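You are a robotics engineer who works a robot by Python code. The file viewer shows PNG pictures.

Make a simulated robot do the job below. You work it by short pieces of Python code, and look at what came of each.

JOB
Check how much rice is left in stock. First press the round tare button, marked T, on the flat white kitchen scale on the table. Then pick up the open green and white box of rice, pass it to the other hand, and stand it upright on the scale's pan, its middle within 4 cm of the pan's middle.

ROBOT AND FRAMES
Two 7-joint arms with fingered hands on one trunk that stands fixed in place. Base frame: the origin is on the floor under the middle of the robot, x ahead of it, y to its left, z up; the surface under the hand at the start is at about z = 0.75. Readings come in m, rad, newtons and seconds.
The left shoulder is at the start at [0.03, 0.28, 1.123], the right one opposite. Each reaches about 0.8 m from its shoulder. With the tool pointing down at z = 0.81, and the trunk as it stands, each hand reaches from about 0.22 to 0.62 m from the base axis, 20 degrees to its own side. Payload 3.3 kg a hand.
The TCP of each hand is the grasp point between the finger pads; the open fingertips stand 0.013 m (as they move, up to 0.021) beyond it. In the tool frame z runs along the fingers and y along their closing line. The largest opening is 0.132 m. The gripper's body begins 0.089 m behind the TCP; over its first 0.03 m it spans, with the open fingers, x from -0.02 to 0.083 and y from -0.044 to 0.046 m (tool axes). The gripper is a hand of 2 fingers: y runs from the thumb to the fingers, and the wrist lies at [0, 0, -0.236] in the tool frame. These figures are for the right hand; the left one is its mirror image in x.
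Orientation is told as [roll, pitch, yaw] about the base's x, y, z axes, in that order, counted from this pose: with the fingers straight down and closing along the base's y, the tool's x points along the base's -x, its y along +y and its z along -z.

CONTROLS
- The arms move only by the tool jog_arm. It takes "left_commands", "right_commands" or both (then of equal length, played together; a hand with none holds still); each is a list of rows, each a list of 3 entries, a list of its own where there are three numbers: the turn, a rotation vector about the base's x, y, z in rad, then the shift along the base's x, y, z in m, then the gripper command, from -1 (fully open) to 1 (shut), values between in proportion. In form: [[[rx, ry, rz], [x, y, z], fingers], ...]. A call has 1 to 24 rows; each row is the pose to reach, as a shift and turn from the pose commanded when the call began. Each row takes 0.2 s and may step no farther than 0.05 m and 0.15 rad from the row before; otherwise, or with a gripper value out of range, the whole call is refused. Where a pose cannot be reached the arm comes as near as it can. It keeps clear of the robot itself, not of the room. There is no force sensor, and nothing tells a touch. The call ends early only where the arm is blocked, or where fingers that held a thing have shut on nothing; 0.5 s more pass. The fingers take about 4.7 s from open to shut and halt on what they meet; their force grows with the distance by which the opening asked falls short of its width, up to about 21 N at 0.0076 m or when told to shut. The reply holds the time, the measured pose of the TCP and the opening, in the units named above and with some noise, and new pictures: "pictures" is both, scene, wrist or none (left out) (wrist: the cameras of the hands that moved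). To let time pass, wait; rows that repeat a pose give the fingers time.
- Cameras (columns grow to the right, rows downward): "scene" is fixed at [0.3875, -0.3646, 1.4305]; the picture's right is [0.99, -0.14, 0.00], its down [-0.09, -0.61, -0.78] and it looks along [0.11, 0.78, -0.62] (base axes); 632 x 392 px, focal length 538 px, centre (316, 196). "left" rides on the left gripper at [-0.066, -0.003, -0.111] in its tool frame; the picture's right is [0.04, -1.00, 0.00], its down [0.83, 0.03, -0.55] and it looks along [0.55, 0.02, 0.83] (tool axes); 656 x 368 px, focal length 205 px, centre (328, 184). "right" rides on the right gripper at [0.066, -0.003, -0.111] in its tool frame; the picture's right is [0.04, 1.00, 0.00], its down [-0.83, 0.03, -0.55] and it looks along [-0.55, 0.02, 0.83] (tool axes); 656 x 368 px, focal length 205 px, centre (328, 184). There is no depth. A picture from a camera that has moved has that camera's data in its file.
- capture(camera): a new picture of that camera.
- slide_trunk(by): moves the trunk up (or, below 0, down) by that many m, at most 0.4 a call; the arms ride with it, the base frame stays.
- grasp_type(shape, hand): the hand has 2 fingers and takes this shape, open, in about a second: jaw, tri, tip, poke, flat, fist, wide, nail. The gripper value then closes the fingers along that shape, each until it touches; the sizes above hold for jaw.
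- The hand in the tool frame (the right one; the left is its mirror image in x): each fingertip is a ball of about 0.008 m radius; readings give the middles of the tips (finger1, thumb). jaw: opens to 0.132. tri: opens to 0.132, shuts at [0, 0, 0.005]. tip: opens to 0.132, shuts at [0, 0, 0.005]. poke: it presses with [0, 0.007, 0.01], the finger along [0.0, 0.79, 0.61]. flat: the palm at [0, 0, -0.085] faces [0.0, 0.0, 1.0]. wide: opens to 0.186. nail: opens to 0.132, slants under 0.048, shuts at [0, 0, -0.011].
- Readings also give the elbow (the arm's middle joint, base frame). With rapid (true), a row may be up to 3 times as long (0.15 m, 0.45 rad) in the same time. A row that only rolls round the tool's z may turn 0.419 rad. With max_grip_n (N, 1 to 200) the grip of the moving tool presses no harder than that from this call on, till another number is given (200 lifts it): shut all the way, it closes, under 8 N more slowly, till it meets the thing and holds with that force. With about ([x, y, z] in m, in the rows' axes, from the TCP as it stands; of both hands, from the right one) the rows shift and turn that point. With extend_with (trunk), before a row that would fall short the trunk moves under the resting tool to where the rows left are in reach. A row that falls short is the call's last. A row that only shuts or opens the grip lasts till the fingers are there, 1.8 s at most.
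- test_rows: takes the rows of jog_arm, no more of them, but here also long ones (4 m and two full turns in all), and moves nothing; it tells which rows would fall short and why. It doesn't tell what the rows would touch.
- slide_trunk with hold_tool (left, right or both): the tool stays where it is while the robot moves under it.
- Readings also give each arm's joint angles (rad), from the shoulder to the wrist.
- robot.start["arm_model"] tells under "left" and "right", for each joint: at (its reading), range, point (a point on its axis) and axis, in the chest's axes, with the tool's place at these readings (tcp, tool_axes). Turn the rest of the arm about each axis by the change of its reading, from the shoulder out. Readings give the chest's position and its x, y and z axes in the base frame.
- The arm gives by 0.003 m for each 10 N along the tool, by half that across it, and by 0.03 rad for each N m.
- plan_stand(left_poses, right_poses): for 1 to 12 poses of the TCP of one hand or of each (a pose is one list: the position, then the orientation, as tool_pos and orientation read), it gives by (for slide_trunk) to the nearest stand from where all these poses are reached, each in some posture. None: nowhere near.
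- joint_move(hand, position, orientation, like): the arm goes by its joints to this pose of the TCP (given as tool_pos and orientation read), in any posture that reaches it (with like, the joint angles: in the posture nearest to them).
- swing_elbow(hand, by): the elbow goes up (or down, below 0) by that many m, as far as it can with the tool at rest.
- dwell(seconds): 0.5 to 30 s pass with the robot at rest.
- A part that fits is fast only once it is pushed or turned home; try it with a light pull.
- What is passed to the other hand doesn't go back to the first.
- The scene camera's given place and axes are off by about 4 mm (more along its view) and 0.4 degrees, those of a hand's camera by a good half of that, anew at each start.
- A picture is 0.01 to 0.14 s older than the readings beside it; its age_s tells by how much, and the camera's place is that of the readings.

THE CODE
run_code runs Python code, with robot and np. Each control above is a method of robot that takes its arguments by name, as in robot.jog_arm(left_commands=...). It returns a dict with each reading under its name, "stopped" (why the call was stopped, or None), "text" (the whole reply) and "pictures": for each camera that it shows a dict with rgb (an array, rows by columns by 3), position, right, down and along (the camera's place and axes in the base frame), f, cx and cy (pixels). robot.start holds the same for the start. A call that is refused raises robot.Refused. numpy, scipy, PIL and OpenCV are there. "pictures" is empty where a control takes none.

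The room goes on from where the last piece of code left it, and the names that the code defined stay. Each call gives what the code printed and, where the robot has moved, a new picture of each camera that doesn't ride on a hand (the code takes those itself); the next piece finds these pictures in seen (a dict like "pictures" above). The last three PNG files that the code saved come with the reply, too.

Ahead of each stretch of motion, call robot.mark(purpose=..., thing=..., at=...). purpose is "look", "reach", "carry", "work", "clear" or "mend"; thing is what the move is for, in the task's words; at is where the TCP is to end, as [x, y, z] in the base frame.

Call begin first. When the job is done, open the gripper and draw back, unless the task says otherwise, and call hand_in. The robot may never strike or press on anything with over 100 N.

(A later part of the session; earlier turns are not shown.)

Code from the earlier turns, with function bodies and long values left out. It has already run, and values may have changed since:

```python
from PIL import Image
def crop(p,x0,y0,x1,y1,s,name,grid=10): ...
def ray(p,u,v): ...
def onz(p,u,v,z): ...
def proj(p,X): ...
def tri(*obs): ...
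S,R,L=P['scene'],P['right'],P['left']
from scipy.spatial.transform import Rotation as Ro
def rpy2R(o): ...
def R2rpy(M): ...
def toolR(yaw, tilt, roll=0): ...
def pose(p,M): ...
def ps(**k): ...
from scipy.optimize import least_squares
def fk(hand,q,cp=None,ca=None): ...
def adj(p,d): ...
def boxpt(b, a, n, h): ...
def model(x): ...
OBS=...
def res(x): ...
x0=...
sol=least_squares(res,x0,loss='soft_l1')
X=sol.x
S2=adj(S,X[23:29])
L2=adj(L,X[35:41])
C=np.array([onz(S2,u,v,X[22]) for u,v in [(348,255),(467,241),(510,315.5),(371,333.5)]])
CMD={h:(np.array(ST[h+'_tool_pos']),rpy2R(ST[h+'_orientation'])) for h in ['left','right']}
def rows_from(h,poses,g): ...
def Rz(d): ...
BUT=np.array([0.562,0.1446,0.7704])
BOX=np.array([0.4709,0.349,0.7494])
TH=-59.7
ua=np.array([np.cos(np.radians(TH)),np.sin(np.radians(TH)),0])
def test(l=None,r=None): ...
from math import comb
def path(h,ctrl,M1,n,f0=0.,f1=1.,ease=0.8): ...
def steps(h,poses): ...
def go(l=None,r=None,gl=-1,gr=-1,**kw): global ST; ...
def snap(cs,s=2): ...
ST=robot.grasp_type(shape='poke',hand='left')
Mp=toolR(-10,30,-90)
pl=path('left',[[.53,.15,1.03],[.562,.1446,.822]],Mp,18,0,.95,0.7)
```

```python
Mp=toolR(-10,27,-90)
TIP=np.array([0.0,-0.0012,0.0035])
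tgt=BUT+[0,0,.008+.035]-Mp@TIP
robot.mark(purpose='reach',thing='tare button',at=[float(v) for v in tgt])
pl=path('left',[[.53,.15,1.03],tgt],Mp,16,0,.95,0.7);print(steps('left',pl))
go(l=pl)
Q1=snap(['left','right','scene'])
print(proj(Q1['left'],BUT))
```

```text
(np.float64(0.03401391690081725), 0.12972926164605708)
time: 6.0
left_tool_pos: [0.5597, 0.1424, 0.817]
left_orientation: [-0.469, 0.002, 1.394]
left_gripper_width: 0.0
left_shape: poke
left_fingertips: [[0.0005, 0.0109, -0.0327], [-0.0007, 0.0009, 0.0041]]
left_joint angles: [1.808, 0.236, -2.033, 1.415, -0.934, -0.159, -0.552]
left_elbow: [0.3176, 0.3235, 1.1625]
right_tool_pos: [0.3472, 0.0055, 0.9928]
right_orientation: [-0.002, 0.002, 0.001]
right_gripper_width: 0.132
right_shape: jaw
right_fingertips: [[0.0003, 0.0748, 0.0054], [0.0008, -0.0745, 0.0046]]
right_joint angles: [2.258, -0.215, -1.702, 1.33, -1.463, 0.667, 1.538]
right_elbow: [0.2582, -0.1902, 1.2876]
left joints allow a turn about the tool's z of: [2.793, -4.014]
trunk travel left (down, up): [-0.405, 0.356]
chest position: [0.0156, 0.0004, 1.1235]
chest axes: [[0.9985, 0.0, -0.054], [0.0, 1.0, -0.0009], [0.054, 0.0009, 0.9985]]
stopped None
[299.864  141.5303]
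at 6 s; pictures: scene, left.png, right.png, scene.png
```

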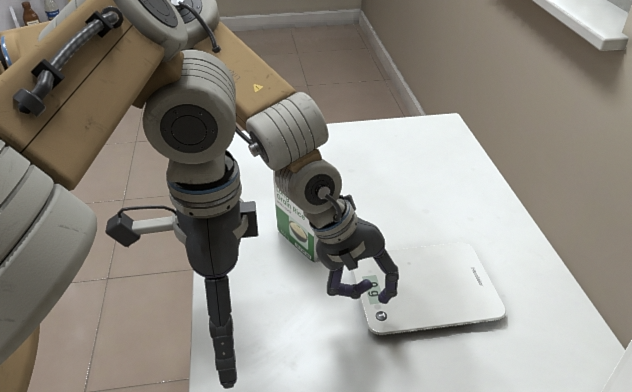

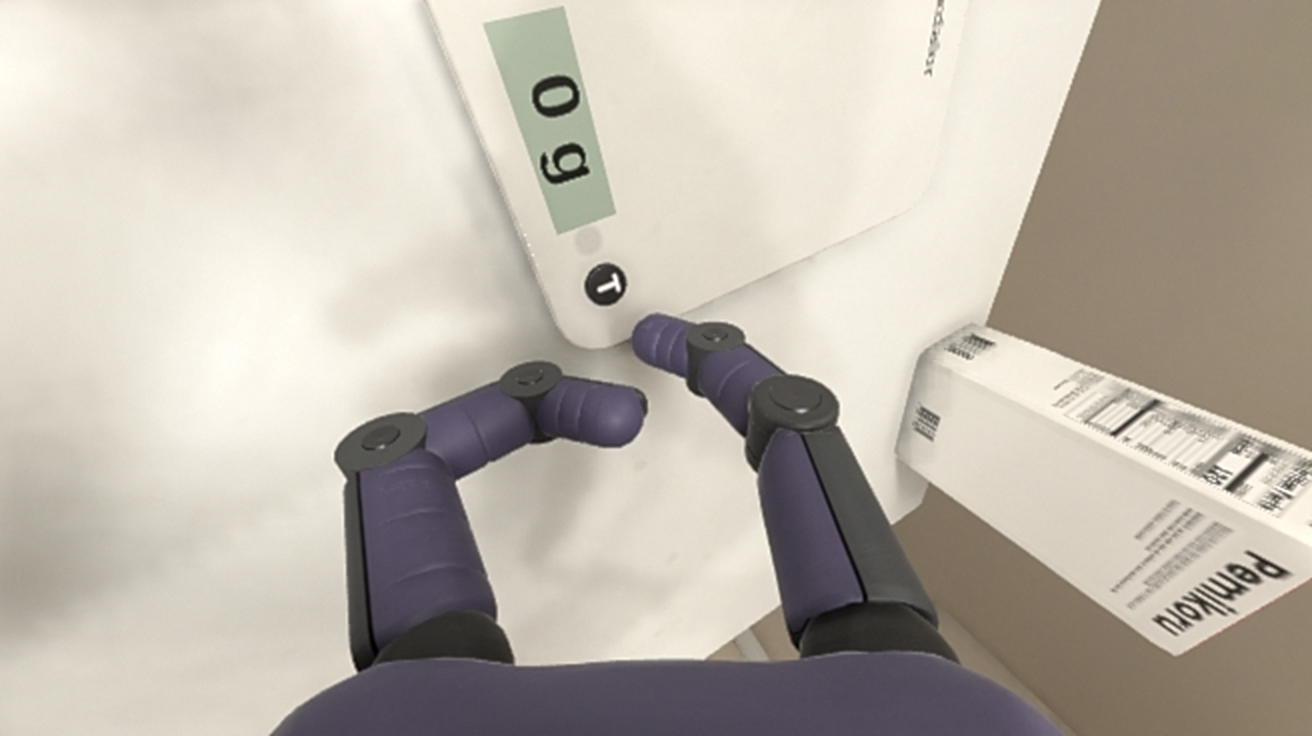

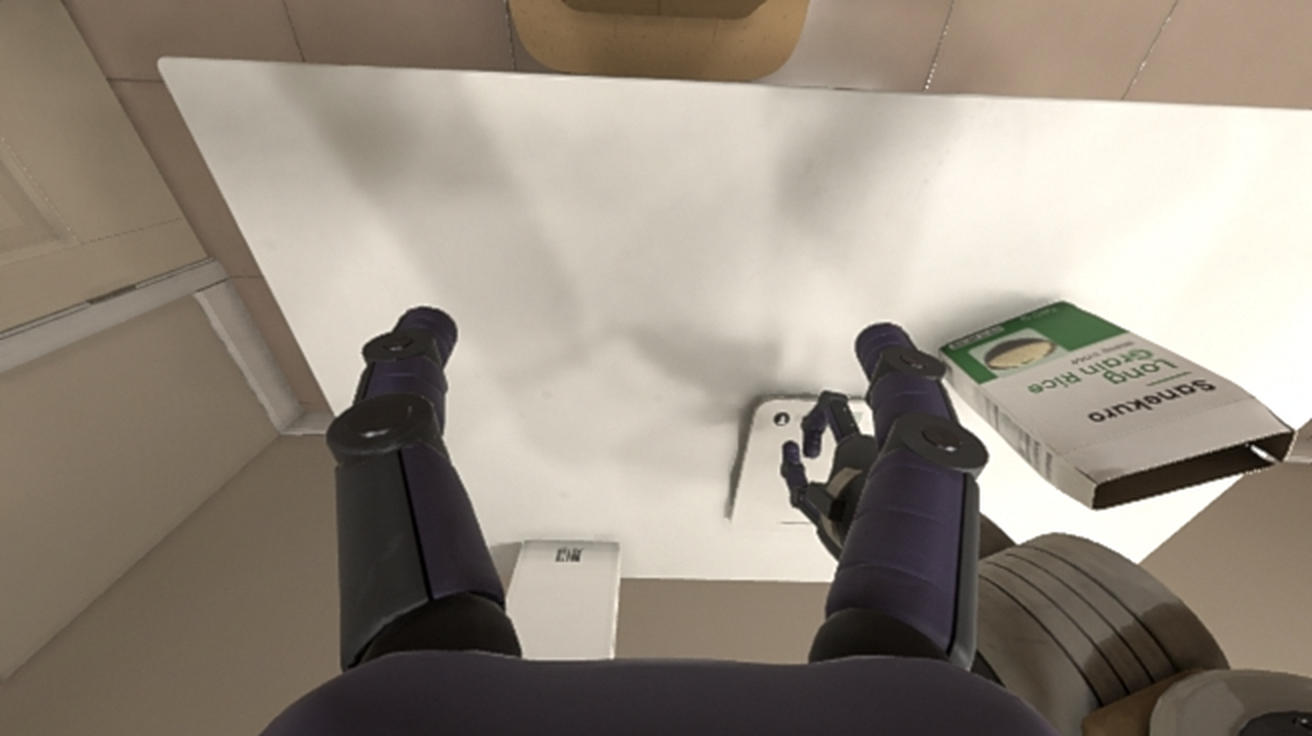

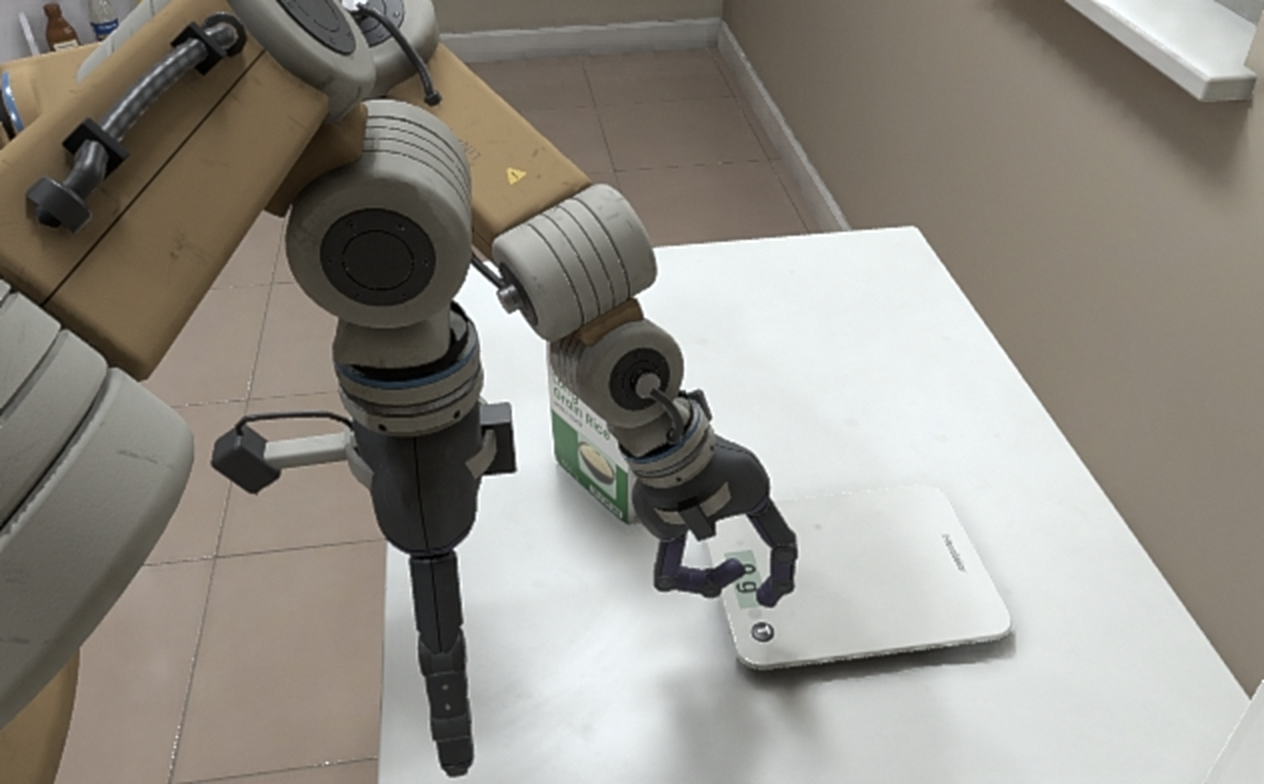

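```python
tip=np.array(ST['left_tool_pos'])+rpy2R(ST['left_orientation'])@np.array(ST['left_fingertips'][1]);print(tip)
R2=adj(Q1['right'],X[29:35])
for n,c in [('L',Q1['left']),('R',R2),('S',S2)]: print(n,proj(c,tip),proj(c,BUT))
crop(Q1['left'],270,100,370,195,9,'a.png');crop(Q1['right'],375,195,425,245,16,'b.png',5);crop(Q1['scene'],360,275,410,330,16,'c.png',5)
```

```text
[0.5609 0.1429 0.8129]
L [322.0828 166.0876] [299.864  141.5303]
R [395.6469 223.1765] [390.8713 209.3607]
S [382.8723 298.4366] [381.3452 315.9923]
at 6 s; pictures: a.png, b.png, c.png
```

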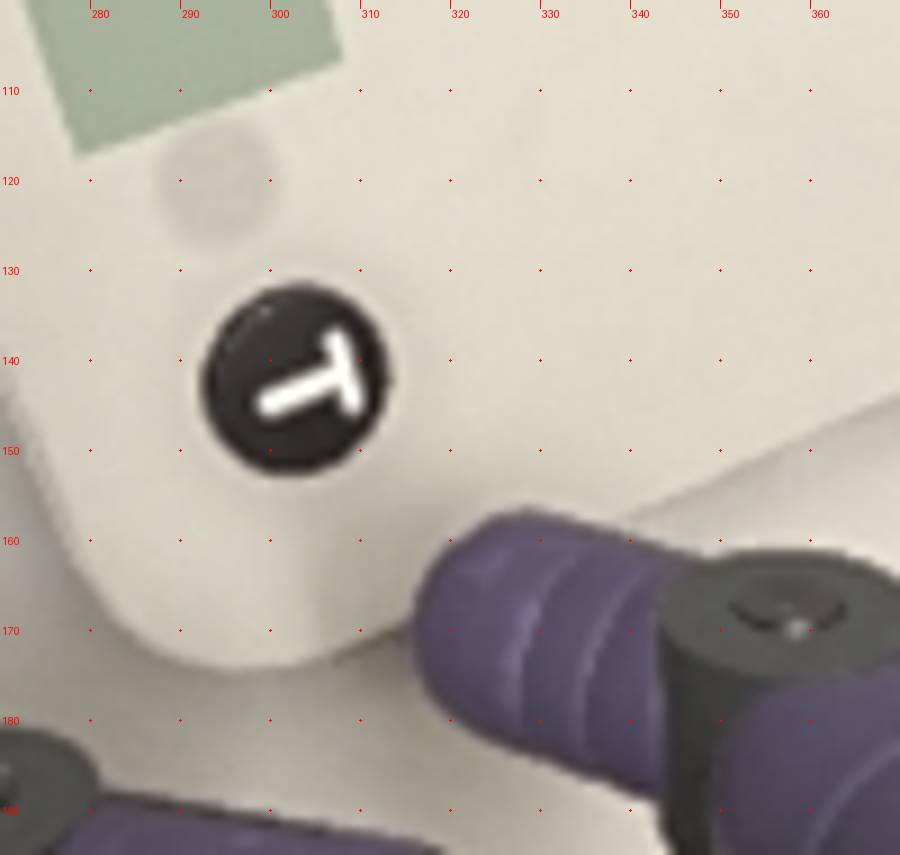

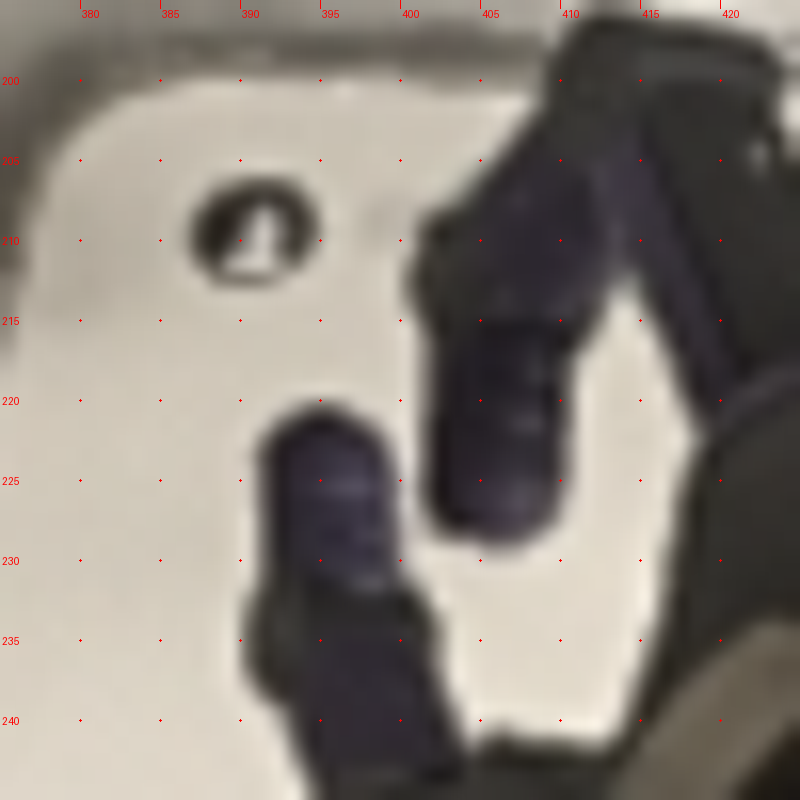

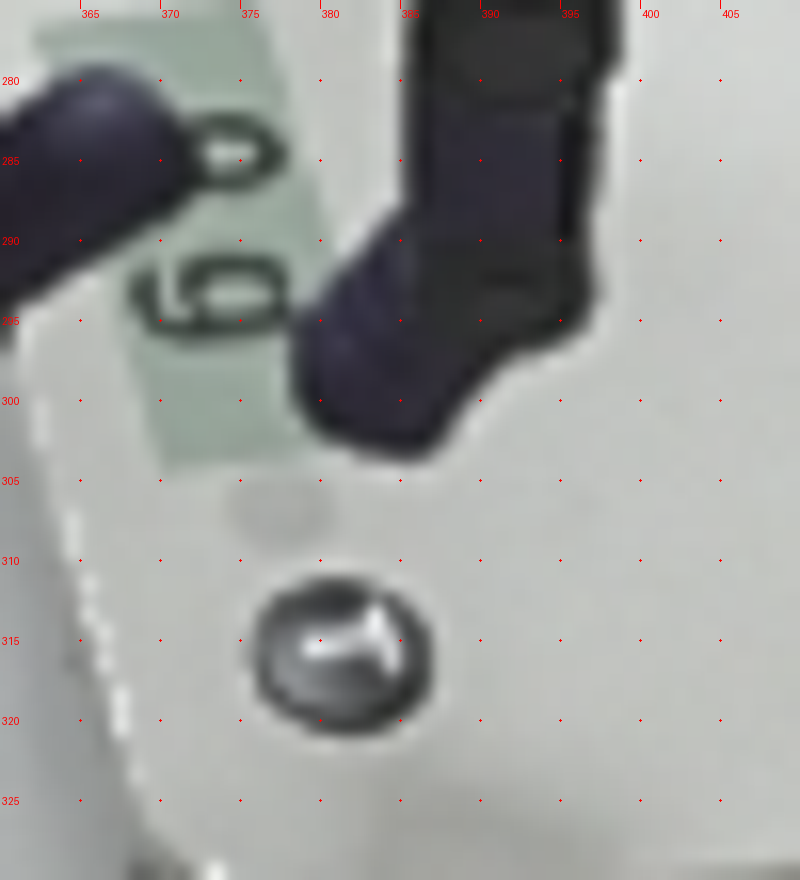

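```python
L1=Q1['left']
def tri2(*obs):
    x0=tri(*obs)[0]
    s=least_squares(lambda x:np.concatenate([proj(p,x)-[u,v] for p,u,v in obs]),x0);return s.x,np.round(s.fun,1)
for f in (tri,tri2):
    t=f((L1,328.5,169.5),(R2,395.4,224),(S2,383.3,298));b=f((L1,302.8,142.2),(R2,390.9,209.4),(S2,381.4,316));b2=f((L1,304.3,142.7),(R2,391.3,210),(S2,382,315))
    print(t,b,b2,b[0]-t[0],b2[0]-t[0],sep='\n')
print(tri((L1,308,106.7),(R2,401,213.6),(S2,385,302.8)),tri((L1,278.5,117.5),(R2,403,205),(S2,370.2,304.5)))
print(CMD['left'][0])
```

```text
(array([0.5617, 0.1414, 0.8159]), [array([-2.8, -0.1]), array([-0.2,  0.5]), array([ 0.5, -0.2])])
(array([0.5626, 0.1441, 0.7711]), [array([-1.9, -0.1]), array([-0.2,  0.4]), array([ 0.4, -0.1])])
(array([0.5631, 0.1444, 0.7729]), [array([-2. , -0.4]), array([-0.3,  0.5]), array([ 0.2, -0. ])])
[ 0.0009  0.0028 -0.0448]
[ 0.0014  0.003  -0.0429]
(array([0.5627, 0.1411, 0.8165]), array([-0.9,  0.1, -0.4,  1.1,  1.2, -0.4]))
(array([0.5632, 0.1439, 0.7715]), array([-0.8,  0.1, -0.4,  0.7,  0.9, -0.2]))
(array([0.5638, 0.144 , 0.7736]), array([-0.8,  0. , -0.5,  1. ,  0.7, -0.2]))
[ 0.0006  0.0028 -0.0449]
[ 0.0011  0.0029 -0.0429]
(array([0.5742, 0.1687, 0.7706]), [array([-2.1, -0.4]), array([-0.2,  0.5]), array([0.3, 0. ])]) (array([0.5508, 0.1683, 0.7701]), [array([-2.2, -0.1]), array([0.2, 0.6]), array([0.5, 0.5])])
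[0.5594 0.1451 0.816 ]
at 6 s; pictures: none, as the robot has not moved
```

```python
p0=CMD['left'][0]
robot.mark(purpose='work',thing='tare button',at=[0.5607,0.1453,0.777])
pl=[(p0+[0.001*f,0.0029*f,-d],Mp) for f,d in [(.3,.007),(.7,.017),(1,.026),(1,.032),(1,.0355),(1,.038),(1,.040)]]
go(l=pl)
Q2=snap(['right','scene','left'])
crop(Q2['left'],270,110,390,215,8,'a.png');crop(Q2['scene'],345,265,420,340,12,'c.png',5)
```

```text
time: 7.9
left_tool_pos: [0.5603, 0.1456, 0.7833]
left_orientation: [-0.472, 0.006, 1.394]
left_gripper_width: 0.0
left_shape: poke
left_fingertips: [[0.0005, 0.0109, -0.0327], [-0.0001, 0.001, 0.0051]]
left_joint angles: [1.724, 0.234, -2.063, 1.372, -0.862, -0.208, -0.593]
left_elbow: [0.3188, 0.3241, 1.1405]
right_tool_pos: [0.3467, 0.0053, 0.9928]
right_orientation: [-0.002, 0.002, 0.001]
right_gripper_width: 0.132
right_shape: jaw
right_fingertips: [[0.0003, 0.0748, 0.0054], [0.0008, -0.0745, 0.0046]]
right_joint angles: [2.257, -0.215, -1.705, 1.326, -1.463, 0.667, 1.534]
right_elbow: [0.2582, -0.1902, 1.2876]
left joints allow a turn about the tool's z of: [2.618, -6.283]
trunk travel left (down, up): [-0.405, 0.356]
chest position: [0.015, 0.0019, 1.1236]
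chest axes: [[0.9986, 0.0, -0.0529], [0.0, 1.0, -0.0007], [0.0529, 0.0007, 0.9986]]
stopped None
at 8 s; pictures: scene, left.png, a.png, c.png
```

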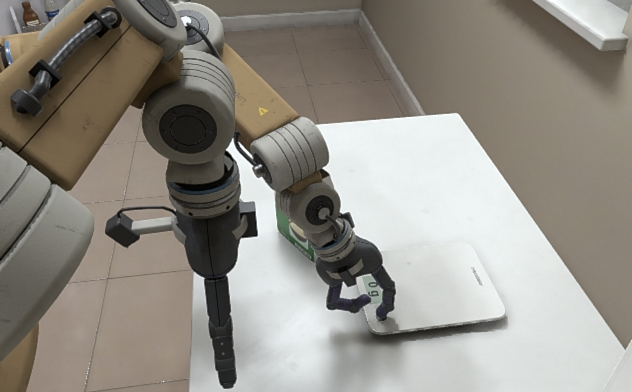

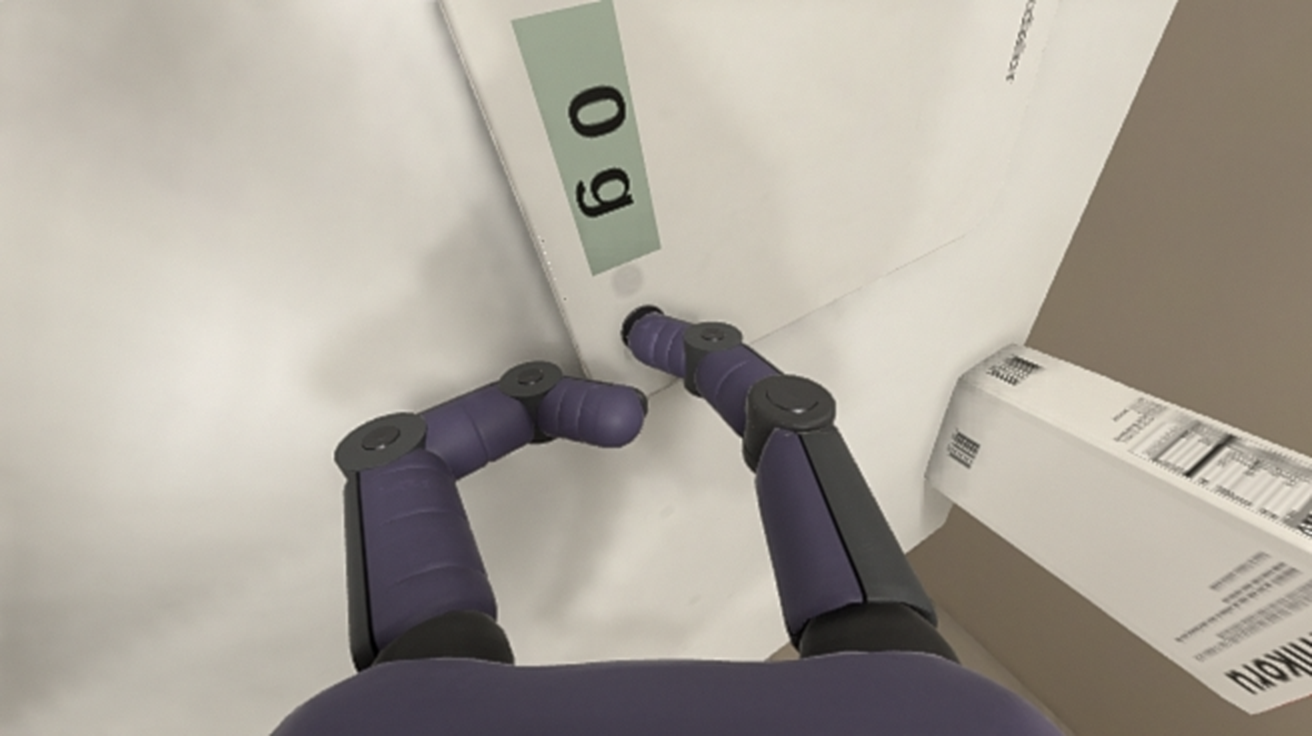

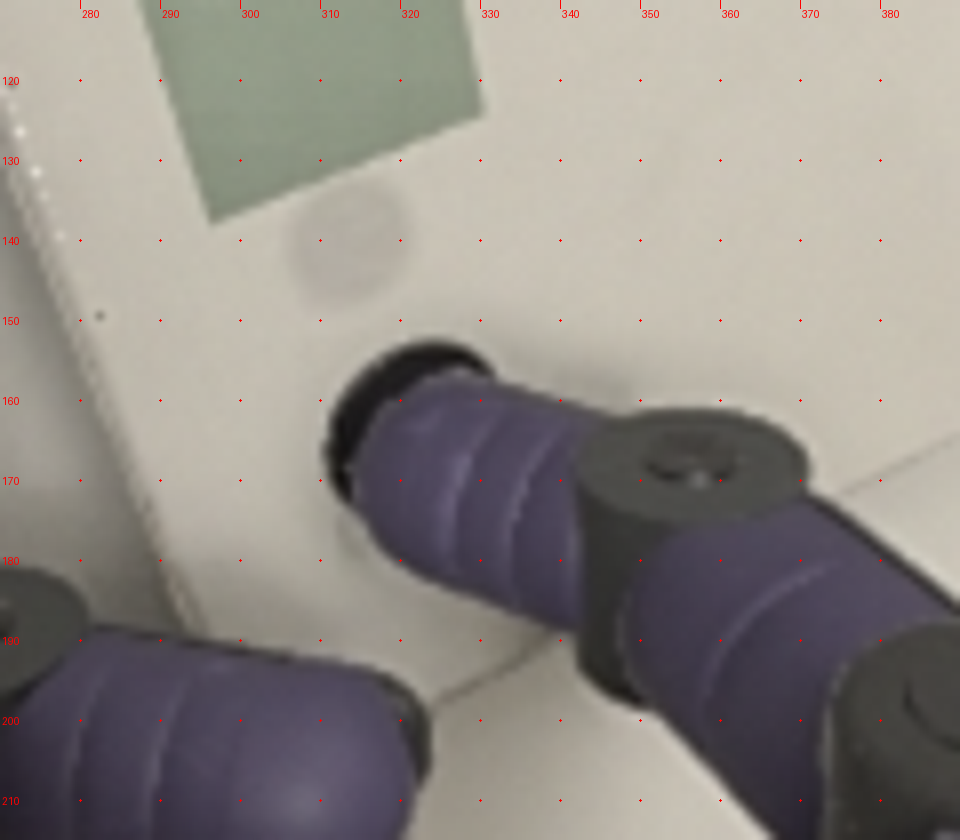

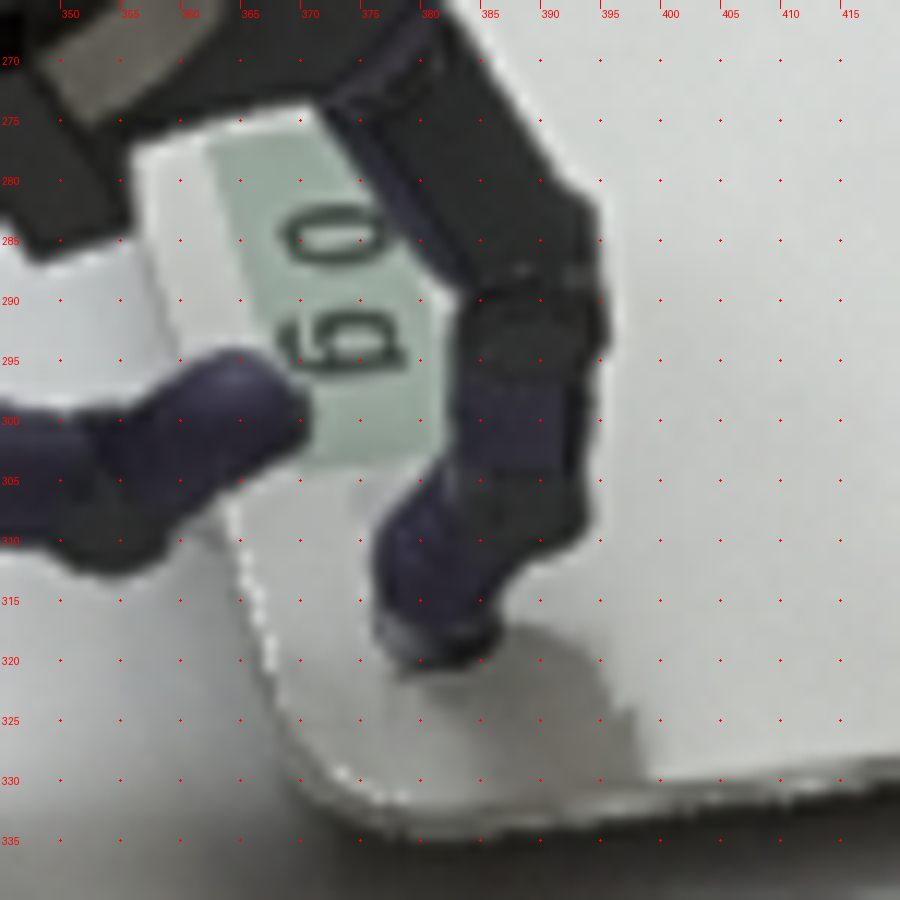

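```python
Mg=toolR(TH+180,0)
hov=BOX-0.010*ua+[0,0,0.21]
pl=path('left',[CMD['left'][0]+[0,0,.17],[.52,.24,.99],hov],Mg,16,0.12,1,0.8);print(steps('left',pl));test(l=pl)
print(np.array([p for p,M in pl]))
robot.mark(purpose='reach',thing='box of rice',at=[float(v) for v in BOX-0.010*ua+[0,0,0.127]])
go(l=pl)
ST=robot.grasp_type(shape='jaw',hand='left');print(ST['text'])
Q3=snap(['left','right','scene'])
```

```text
(np.float64(0.030957295970269125), 0.08321011784326338)
every row is in reach
left fingertips at the last pose, as now bent (base frame): [[0.456, 0.35, 0.994], [0.464, 0.355, 0.957]]
[[0.5604 0.148  0.7836]
 [0.5602 0.1485 0.7971]
 [0.5596 0.1498 0.8156]
 [0.5582 0.1528 0.838 ]
 [0.5557 0.1585 0.8633]
 [0.5516 0.1679 0.8898]
 [0.5452 0.1824 0.9155]
 [0.5363 0.2022 0.9376]
 [0.5256 0.2262 0.9538]
 [0.5139 0.2522 0.9636]
 [0.5023 0.2779 0.9678]
 [0.4915 0.3016 0.9682]
 [0.4821 0.3222 0.9664]
 [0.4745 0.3388 0.9637]
 [0.469  0.3509 0.9611]
 [0.4659 0.3576 0.9594]]
time: 11.6
left_tool_pos: [0.4646, 0.3558, 0.9594]
left_orientation: [0.0, 0.001, 2.101]
left_gripper_width: 0.0
left_shape: poke
left_fingertips: [[0.0005, 0.0109, -0.0327], [0.0002, -0.0006, 0.0037]]
left_joint angles: [2.29, 0.494, -2.334, 1.312, -1.34, 0.654, -0.372]
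left_elbow: [0.2465, 0.3985, 1.2751]
right_tool_pos: [0.347, 0.0058, 0.9929]
right_orientation: [-0.002, 0.002, 0.001]
right_gripper_width: 0.132
right_shape: jaw
right_fingertips: [[0.0003, 0.0748, 0.0054], [0.0008, -0.0745, 0.0046]]
right_joint angles: [2.255, -0.211, -1.702, 1.335, -1.463, 0.663, 1.539]
right_elbow: [0.2567, -0.1898, 1.285]
left joints allow a turn about the tool's z of: [2.618, -3.316]
trunk travel left (down, up): [-0.405, 0.356]
chest position: [0.0147, 0.0022, 1.1234]
chest axes: [[0.9986, -0.0001, -0.0535], [0.0, 1.0, -0.0017], [0.0535, 0.0017, 0.9986]]
stopped None
time: 12.5
left_tool_pos: [0.4652, 0.3558, 0.9607]
left_orientation: [0.002, 0.001, 2.101]
left_gripper_width: 0.1278
left_shape: jaw
left_fingertips: [[0.0002, 0.0718, 0.0057], [0.0002, -0.0721, 0.0053]]
left_joint angles: [2.292, 0.496, -2.332, 1.314, -1.342, 0.654, -0.37]
left_elbow: [0.2522, 0.4008, 1.2767]
right_tool_pos: [0.347, 0.0058, 0.993]
right_orientation: [-0.002, 0.002, 0.001]
right_gripper_width: 0.132
right_shape: jaw
right_fingertips: [[0.0003, 0.0748, 0.0054], [0.0008, -0.0745, 0.0046]]
right_joint angles: [2.255, -0.211, -1.702, 1.333, -1.463, 0.663, 1.539]
right_elbow: [0.2567, -0.1898, 1.285]
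trunk travel left (down, up): [-0.405, 0.356]
chest position: [0.0147, 0.0022, 1.1234]
chest axes: [[0.9986, -0.0001, -0.0535], [0.0, 1.0, -0.0017], [0.0535, 0.0017, 0.9986]]
at 13 s; pictures: scene, left.png, right.png, scene.png
```

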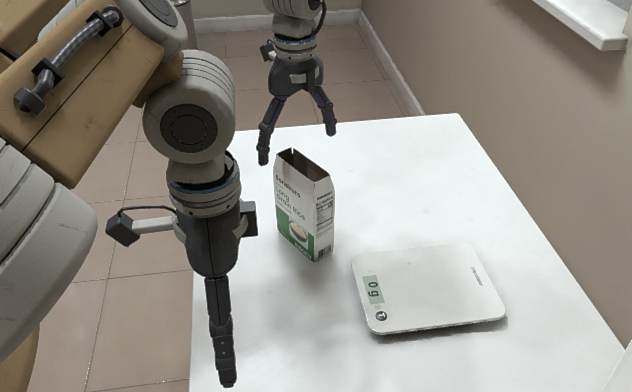

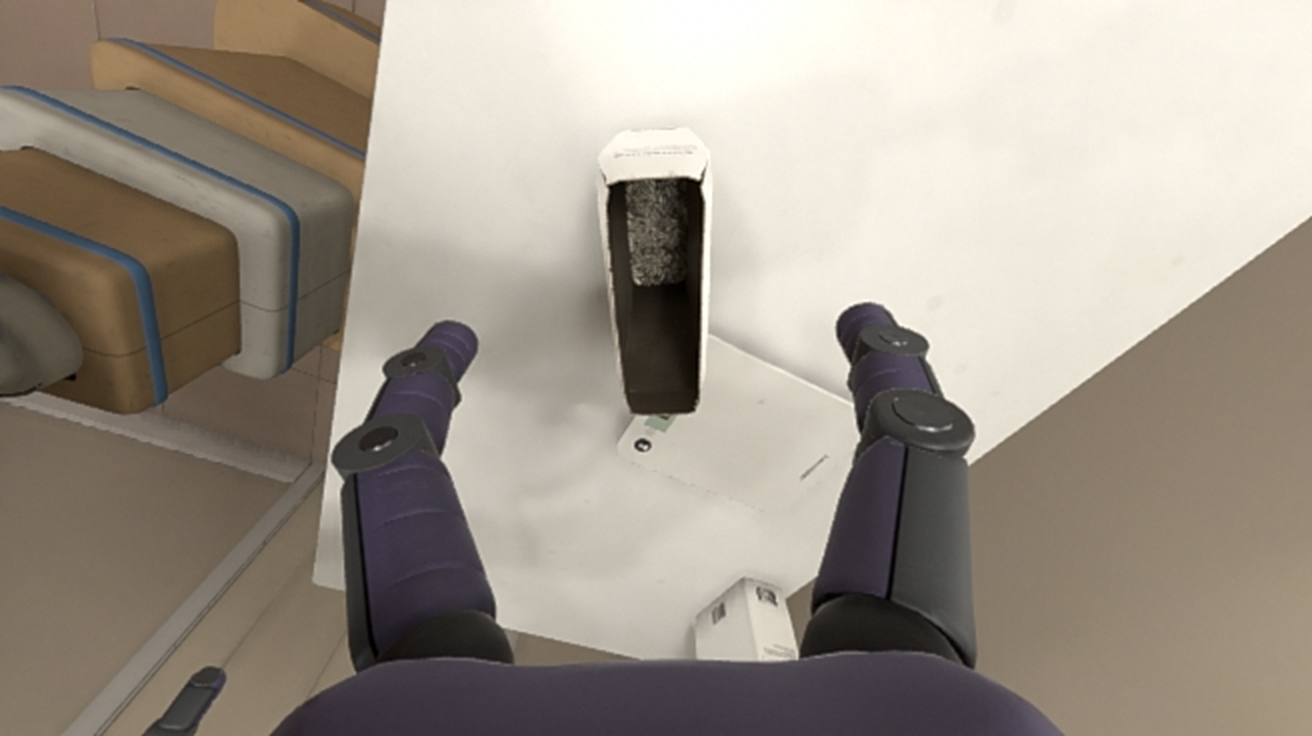

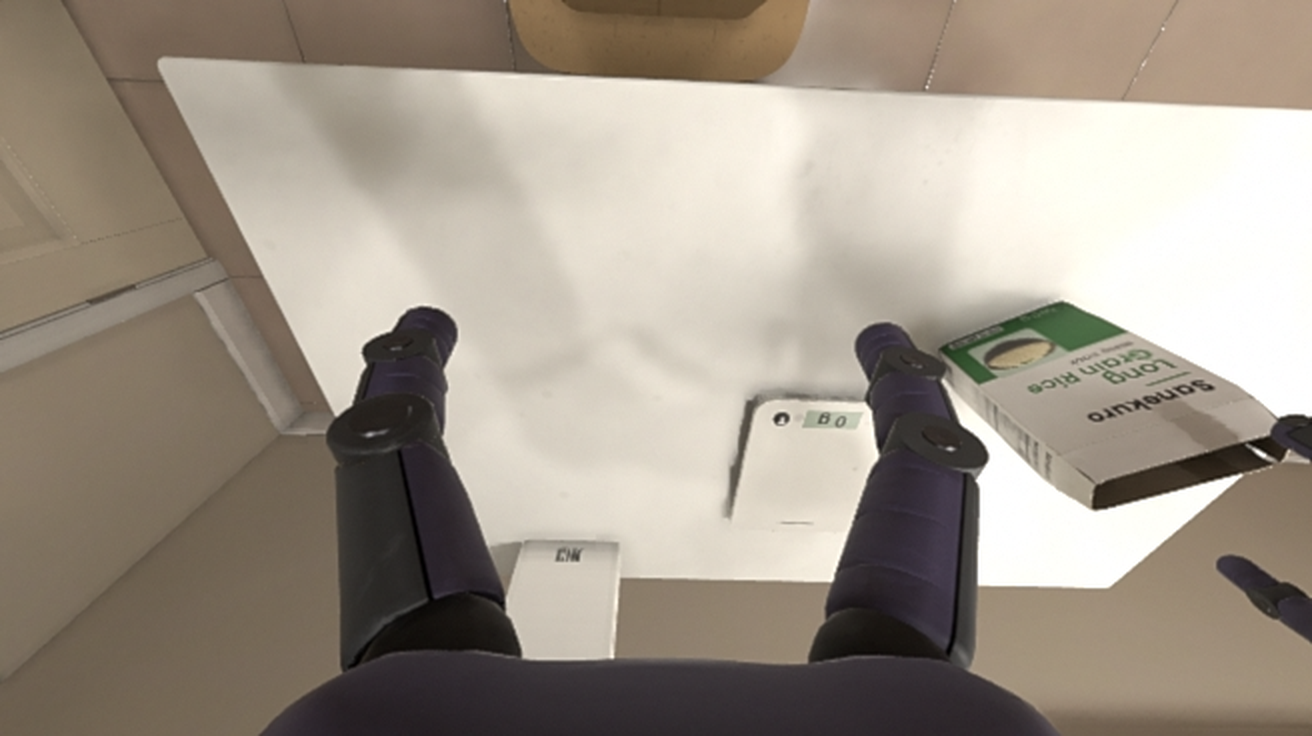

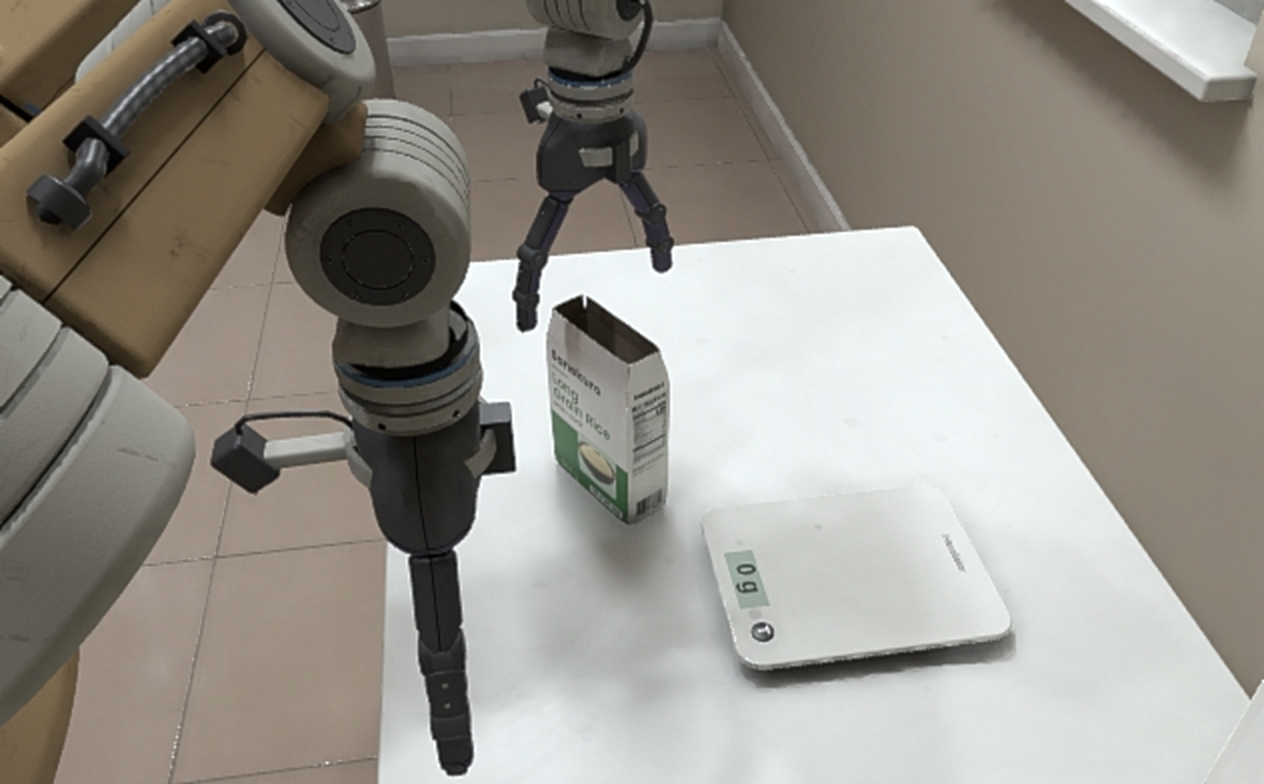

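```python
m=model(X)
for k in ['tn','tf','tbn','tbf']: print(k,proj(Q3['left'],m[k])*2)
g=BOX-0.010*ua+[0.0005,0.0005,0.133]
pl=path('left',[g],Mg,10)
gl=list(np.linspace(-0.9,-0.05,10))
pl.append(pl[-1]);gl.append(1)
go(l=pl,gl=gl,max_grip_n=12)
Q4=snap(['left','right','scene'])
```

```text
tn [631.4793 408.7439]
tf [609.8745 178.123 ]
tbn [697.1338 406.7271]
tbf [701.7577 174.1385]
time: 16.6
left_tool_pos: [0.4664, 0.3565, 0.8844]
left_orientation: [0.002, 0.001, 2.101]
left_gripper_width: 0.0422
left_shape: jaw
left_fingertips: [[-0.0005, 0.0286, 0.0051], [0.0001, -0.0305, 0.0041]]
left_joint angles: [2.128, 0.564, -2.29, 1.395, -1.218, 0.487, -0.278]
left_elbow: [0.2644, 0.4168, 1.2339]
right_tool_pos: [0.347, 0.0059, 0.9929]
right_orientation: [-0.002, 0.002, 0.001]
right_gripper_width: 0.132
right_shape: jaw
right_fingertips: [[0.0003, 0.0748, 0.0054], [0.0008, -0.0745, 0.0046]]
right_joint angles: [2.255, -0.211, -1.702, 1.335, -1.463, 0.663, 1.541]
right_elbow: [0.2567, -0.1898, 1.285]
left joints allow a turn about the tool's z of: [2.793, -3.316]
trunk travel left (down, up): [-0.405, 0.356]
chest position: [0.0148, 0.0023, 1.1234]
chest axes: [[0.9986, -0.0001, -0.0536], [0.0, 1.0, -0.0018], [0.0536, 0.0018, 0.9986]]
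stopped None
at 17 s; pictures: scene, left.png, right.png, scene.png
```

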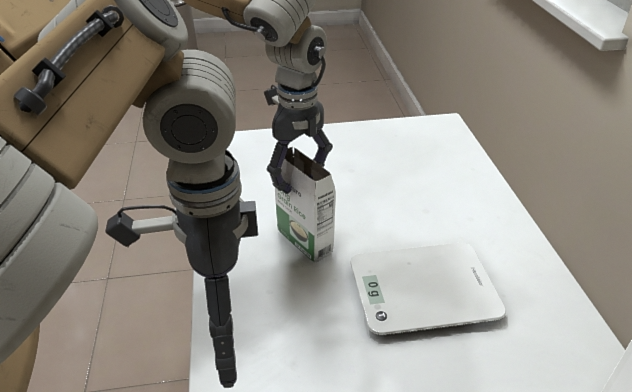

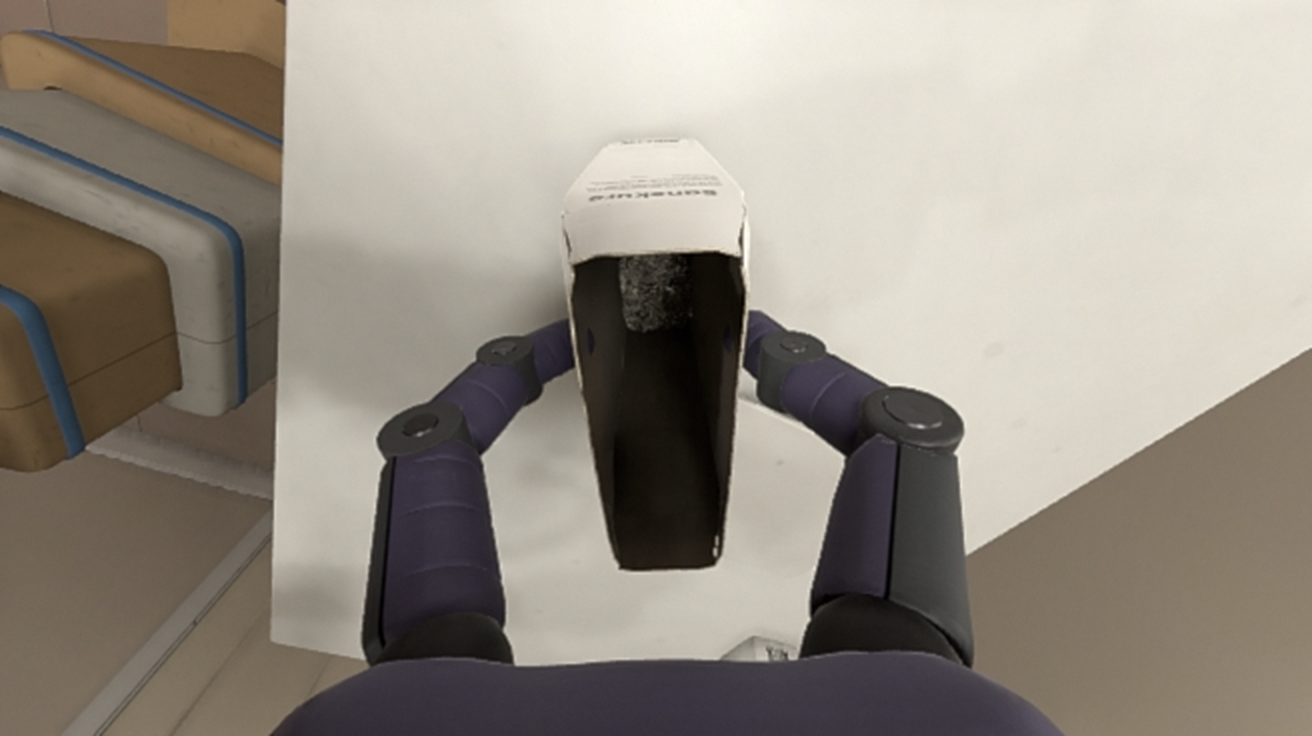

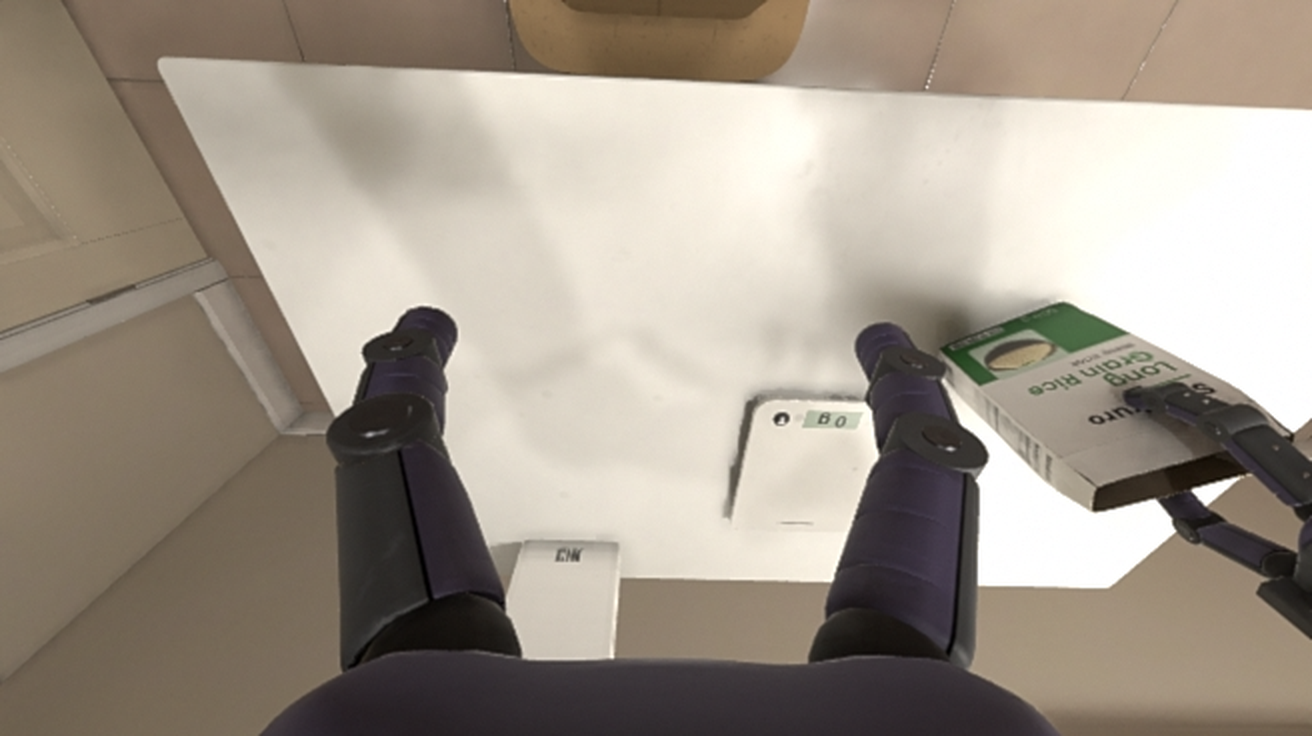

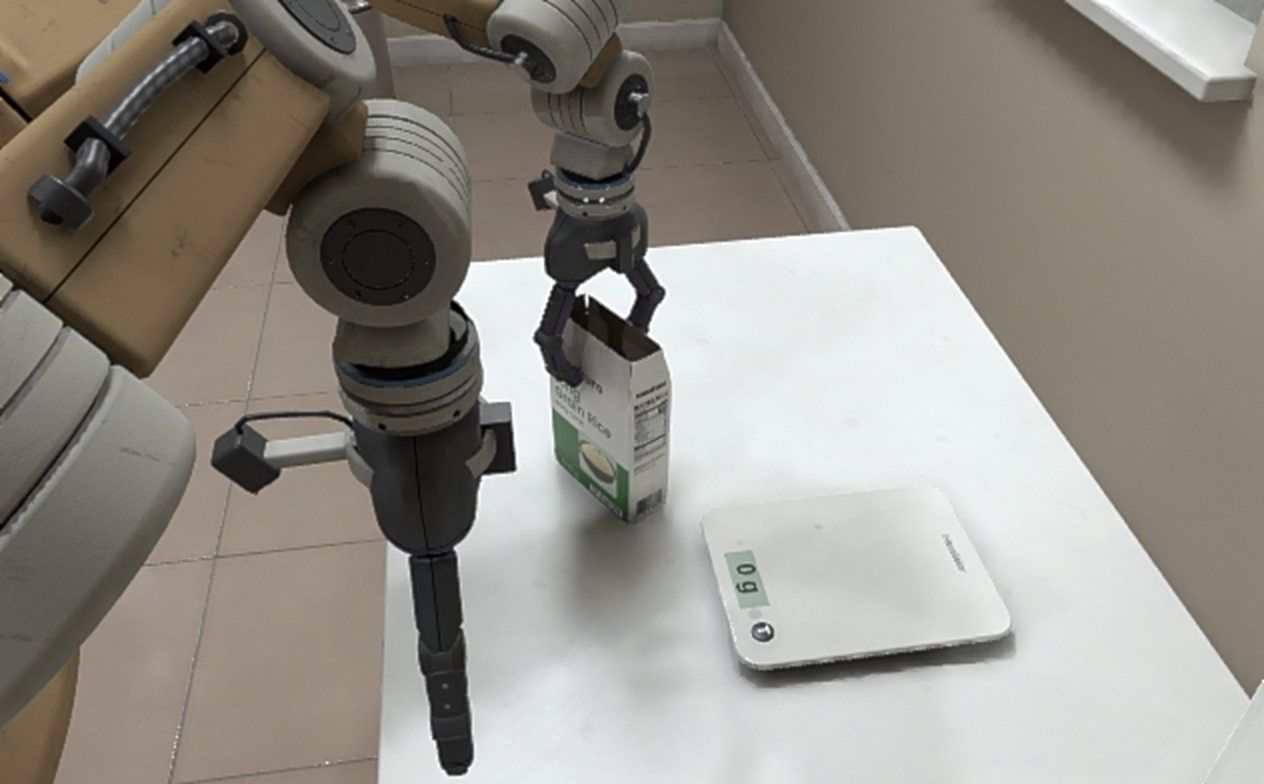

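```python
HD=48;uh=np.array([np.cos(np.radians(HD)),np.sin(np.radians(HD)),0])
HB=np.array([0.49,0.20,0.84])
Lh=HB+0.010*uh+[0,0,0.133];Ml=toolR(HD,0)
Mr=toolR(HD,76);Rg=HB-0.017*uh+[0,0,0.092];Rpre=Rg-0.08*Mr[:,2]
l0=CMD['left'][0]
pl=path('left',[l0+[0,0,.09],l0+[0.005,-.04,.095],Lh],Ml,20,0.15,1,0.9)
pr=path('right',[Rpre],Mr,20,0,.95,0.9)
print(steps('left',pl),steps('right',pr))
print(robot.test_rows(left_commands=rows_from('left',pl+[pl[-1]]*2,1),right_commands=rows_from('right',pr+[(Rg,Mr)]*2,[-.4]*21+[0.35]))['text'])
for hd in [38,42]:
    u_=np.array([np.cos(np.radians(hd)),np.sin(np.radians(hd)),0])
    print(ps(right_poses=[pose(np.array([.652,.199,.862])-0.017*u_,toolR(hd,76)),pose(np.array([.652,.199,.89])-0.017*u_,toolR(hd,76)),pose(Rg,Mr)]))
```

```text
(np.float64(0.015443144166748192), 0.10751476865290646) (np.float64(0.011062992890225765), 0.11713581729134838)
every row is in reach
left fingertips at the last pose, as now bent (base frame): [[0.475, 0.224, 0.97], [0.518, 0.186, 0.971]]
right fingertips at the last pose, as now bent (base frame): [[0.425, 0.238, 0.932], [0.535, 0.139, 0.932]]
by: -0.2
by: -0.3
at 17 s; pictures: scene
```

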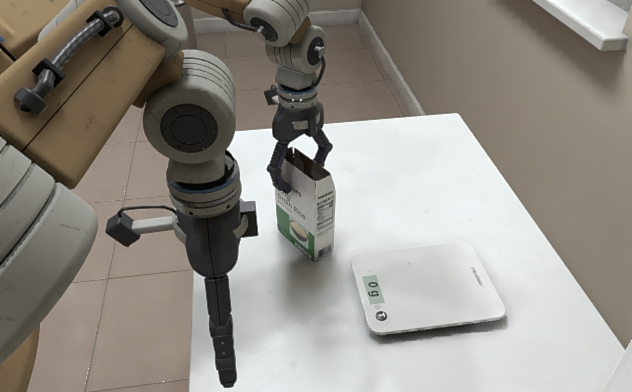

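```python
Mr=toolR(HD,79);Rg=HB-0.022*uh+[0,0,0.095];Rpre=Rg-0.078*Mr[:,2]
pl=path('left',[l0+[0,0,.09],l0+[0.005,-.04,.095],Lh],Ml,19,0.15,1,0.9)
pr=path('right',[Rpre],Mr,19,0,.95,0.9)
LG0=(np.array(ST['left_tool_pos']),rpy2R(ST['left_orientation']))
robot.mark(purpose='carry',thing='box of rice',at=[float(v) for v in Lh])
go(l=pl,r=pr,gl=1,gr=list(np.linspace(-1,-0.4,19)))
Q5=snap(['left','right','scene'])
```

```text
time: 21.5
left_tool_pos: [0.4959, 0.2054, 0.9761]
left_orientation: [0.002, 0.001, 0.844]
left_gripper_width: 0.0422
left_shape: jaw
left_fingertips: [[-0.0005, 0.0286, 0.0051], [0.0001, -0.0305, 0.0041]]
left_joint angles: [2.271, 0.047, -2.414, 1.105, -1.159, 0.923, -1.33]
left_elbow: [0.2759, 0.2736, 1.2825]
right_tool_pos: [0.4228, 0.1251, 0.9525]
right_orientation: [0.009, -1.379, 0.829]
right_gripper_width: 0.093
right_shape: jaw
right_fingertips: [[-0.0005, 0.0545, 0.0064], [-0.0002, -0.0539, 0.0054]]
right_joint angles: [1.983, -0.204, -2.529, 1.981, 0.635, -1.119, 0.394]
right_elbow: [0.3012, -0.2038, 1.2021]
left joints allow a turn about the tool's z of: [1.745, -4.538]
right joints allow a turn about the tool's z of: [4.363, -3.491]
trunk travel left (down, up): [-0.405, 0.356]
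chest position: [0.0154, 0.0015, 1.1233]
chest axes: [[0.9985, 0.0, -0.054], [0.0, 1.0, -0.0007], [0.054, 0.0007, 0.9985]]
stopped None
at 22 s; pictures: scene, left.png, right.png, scene.png
```

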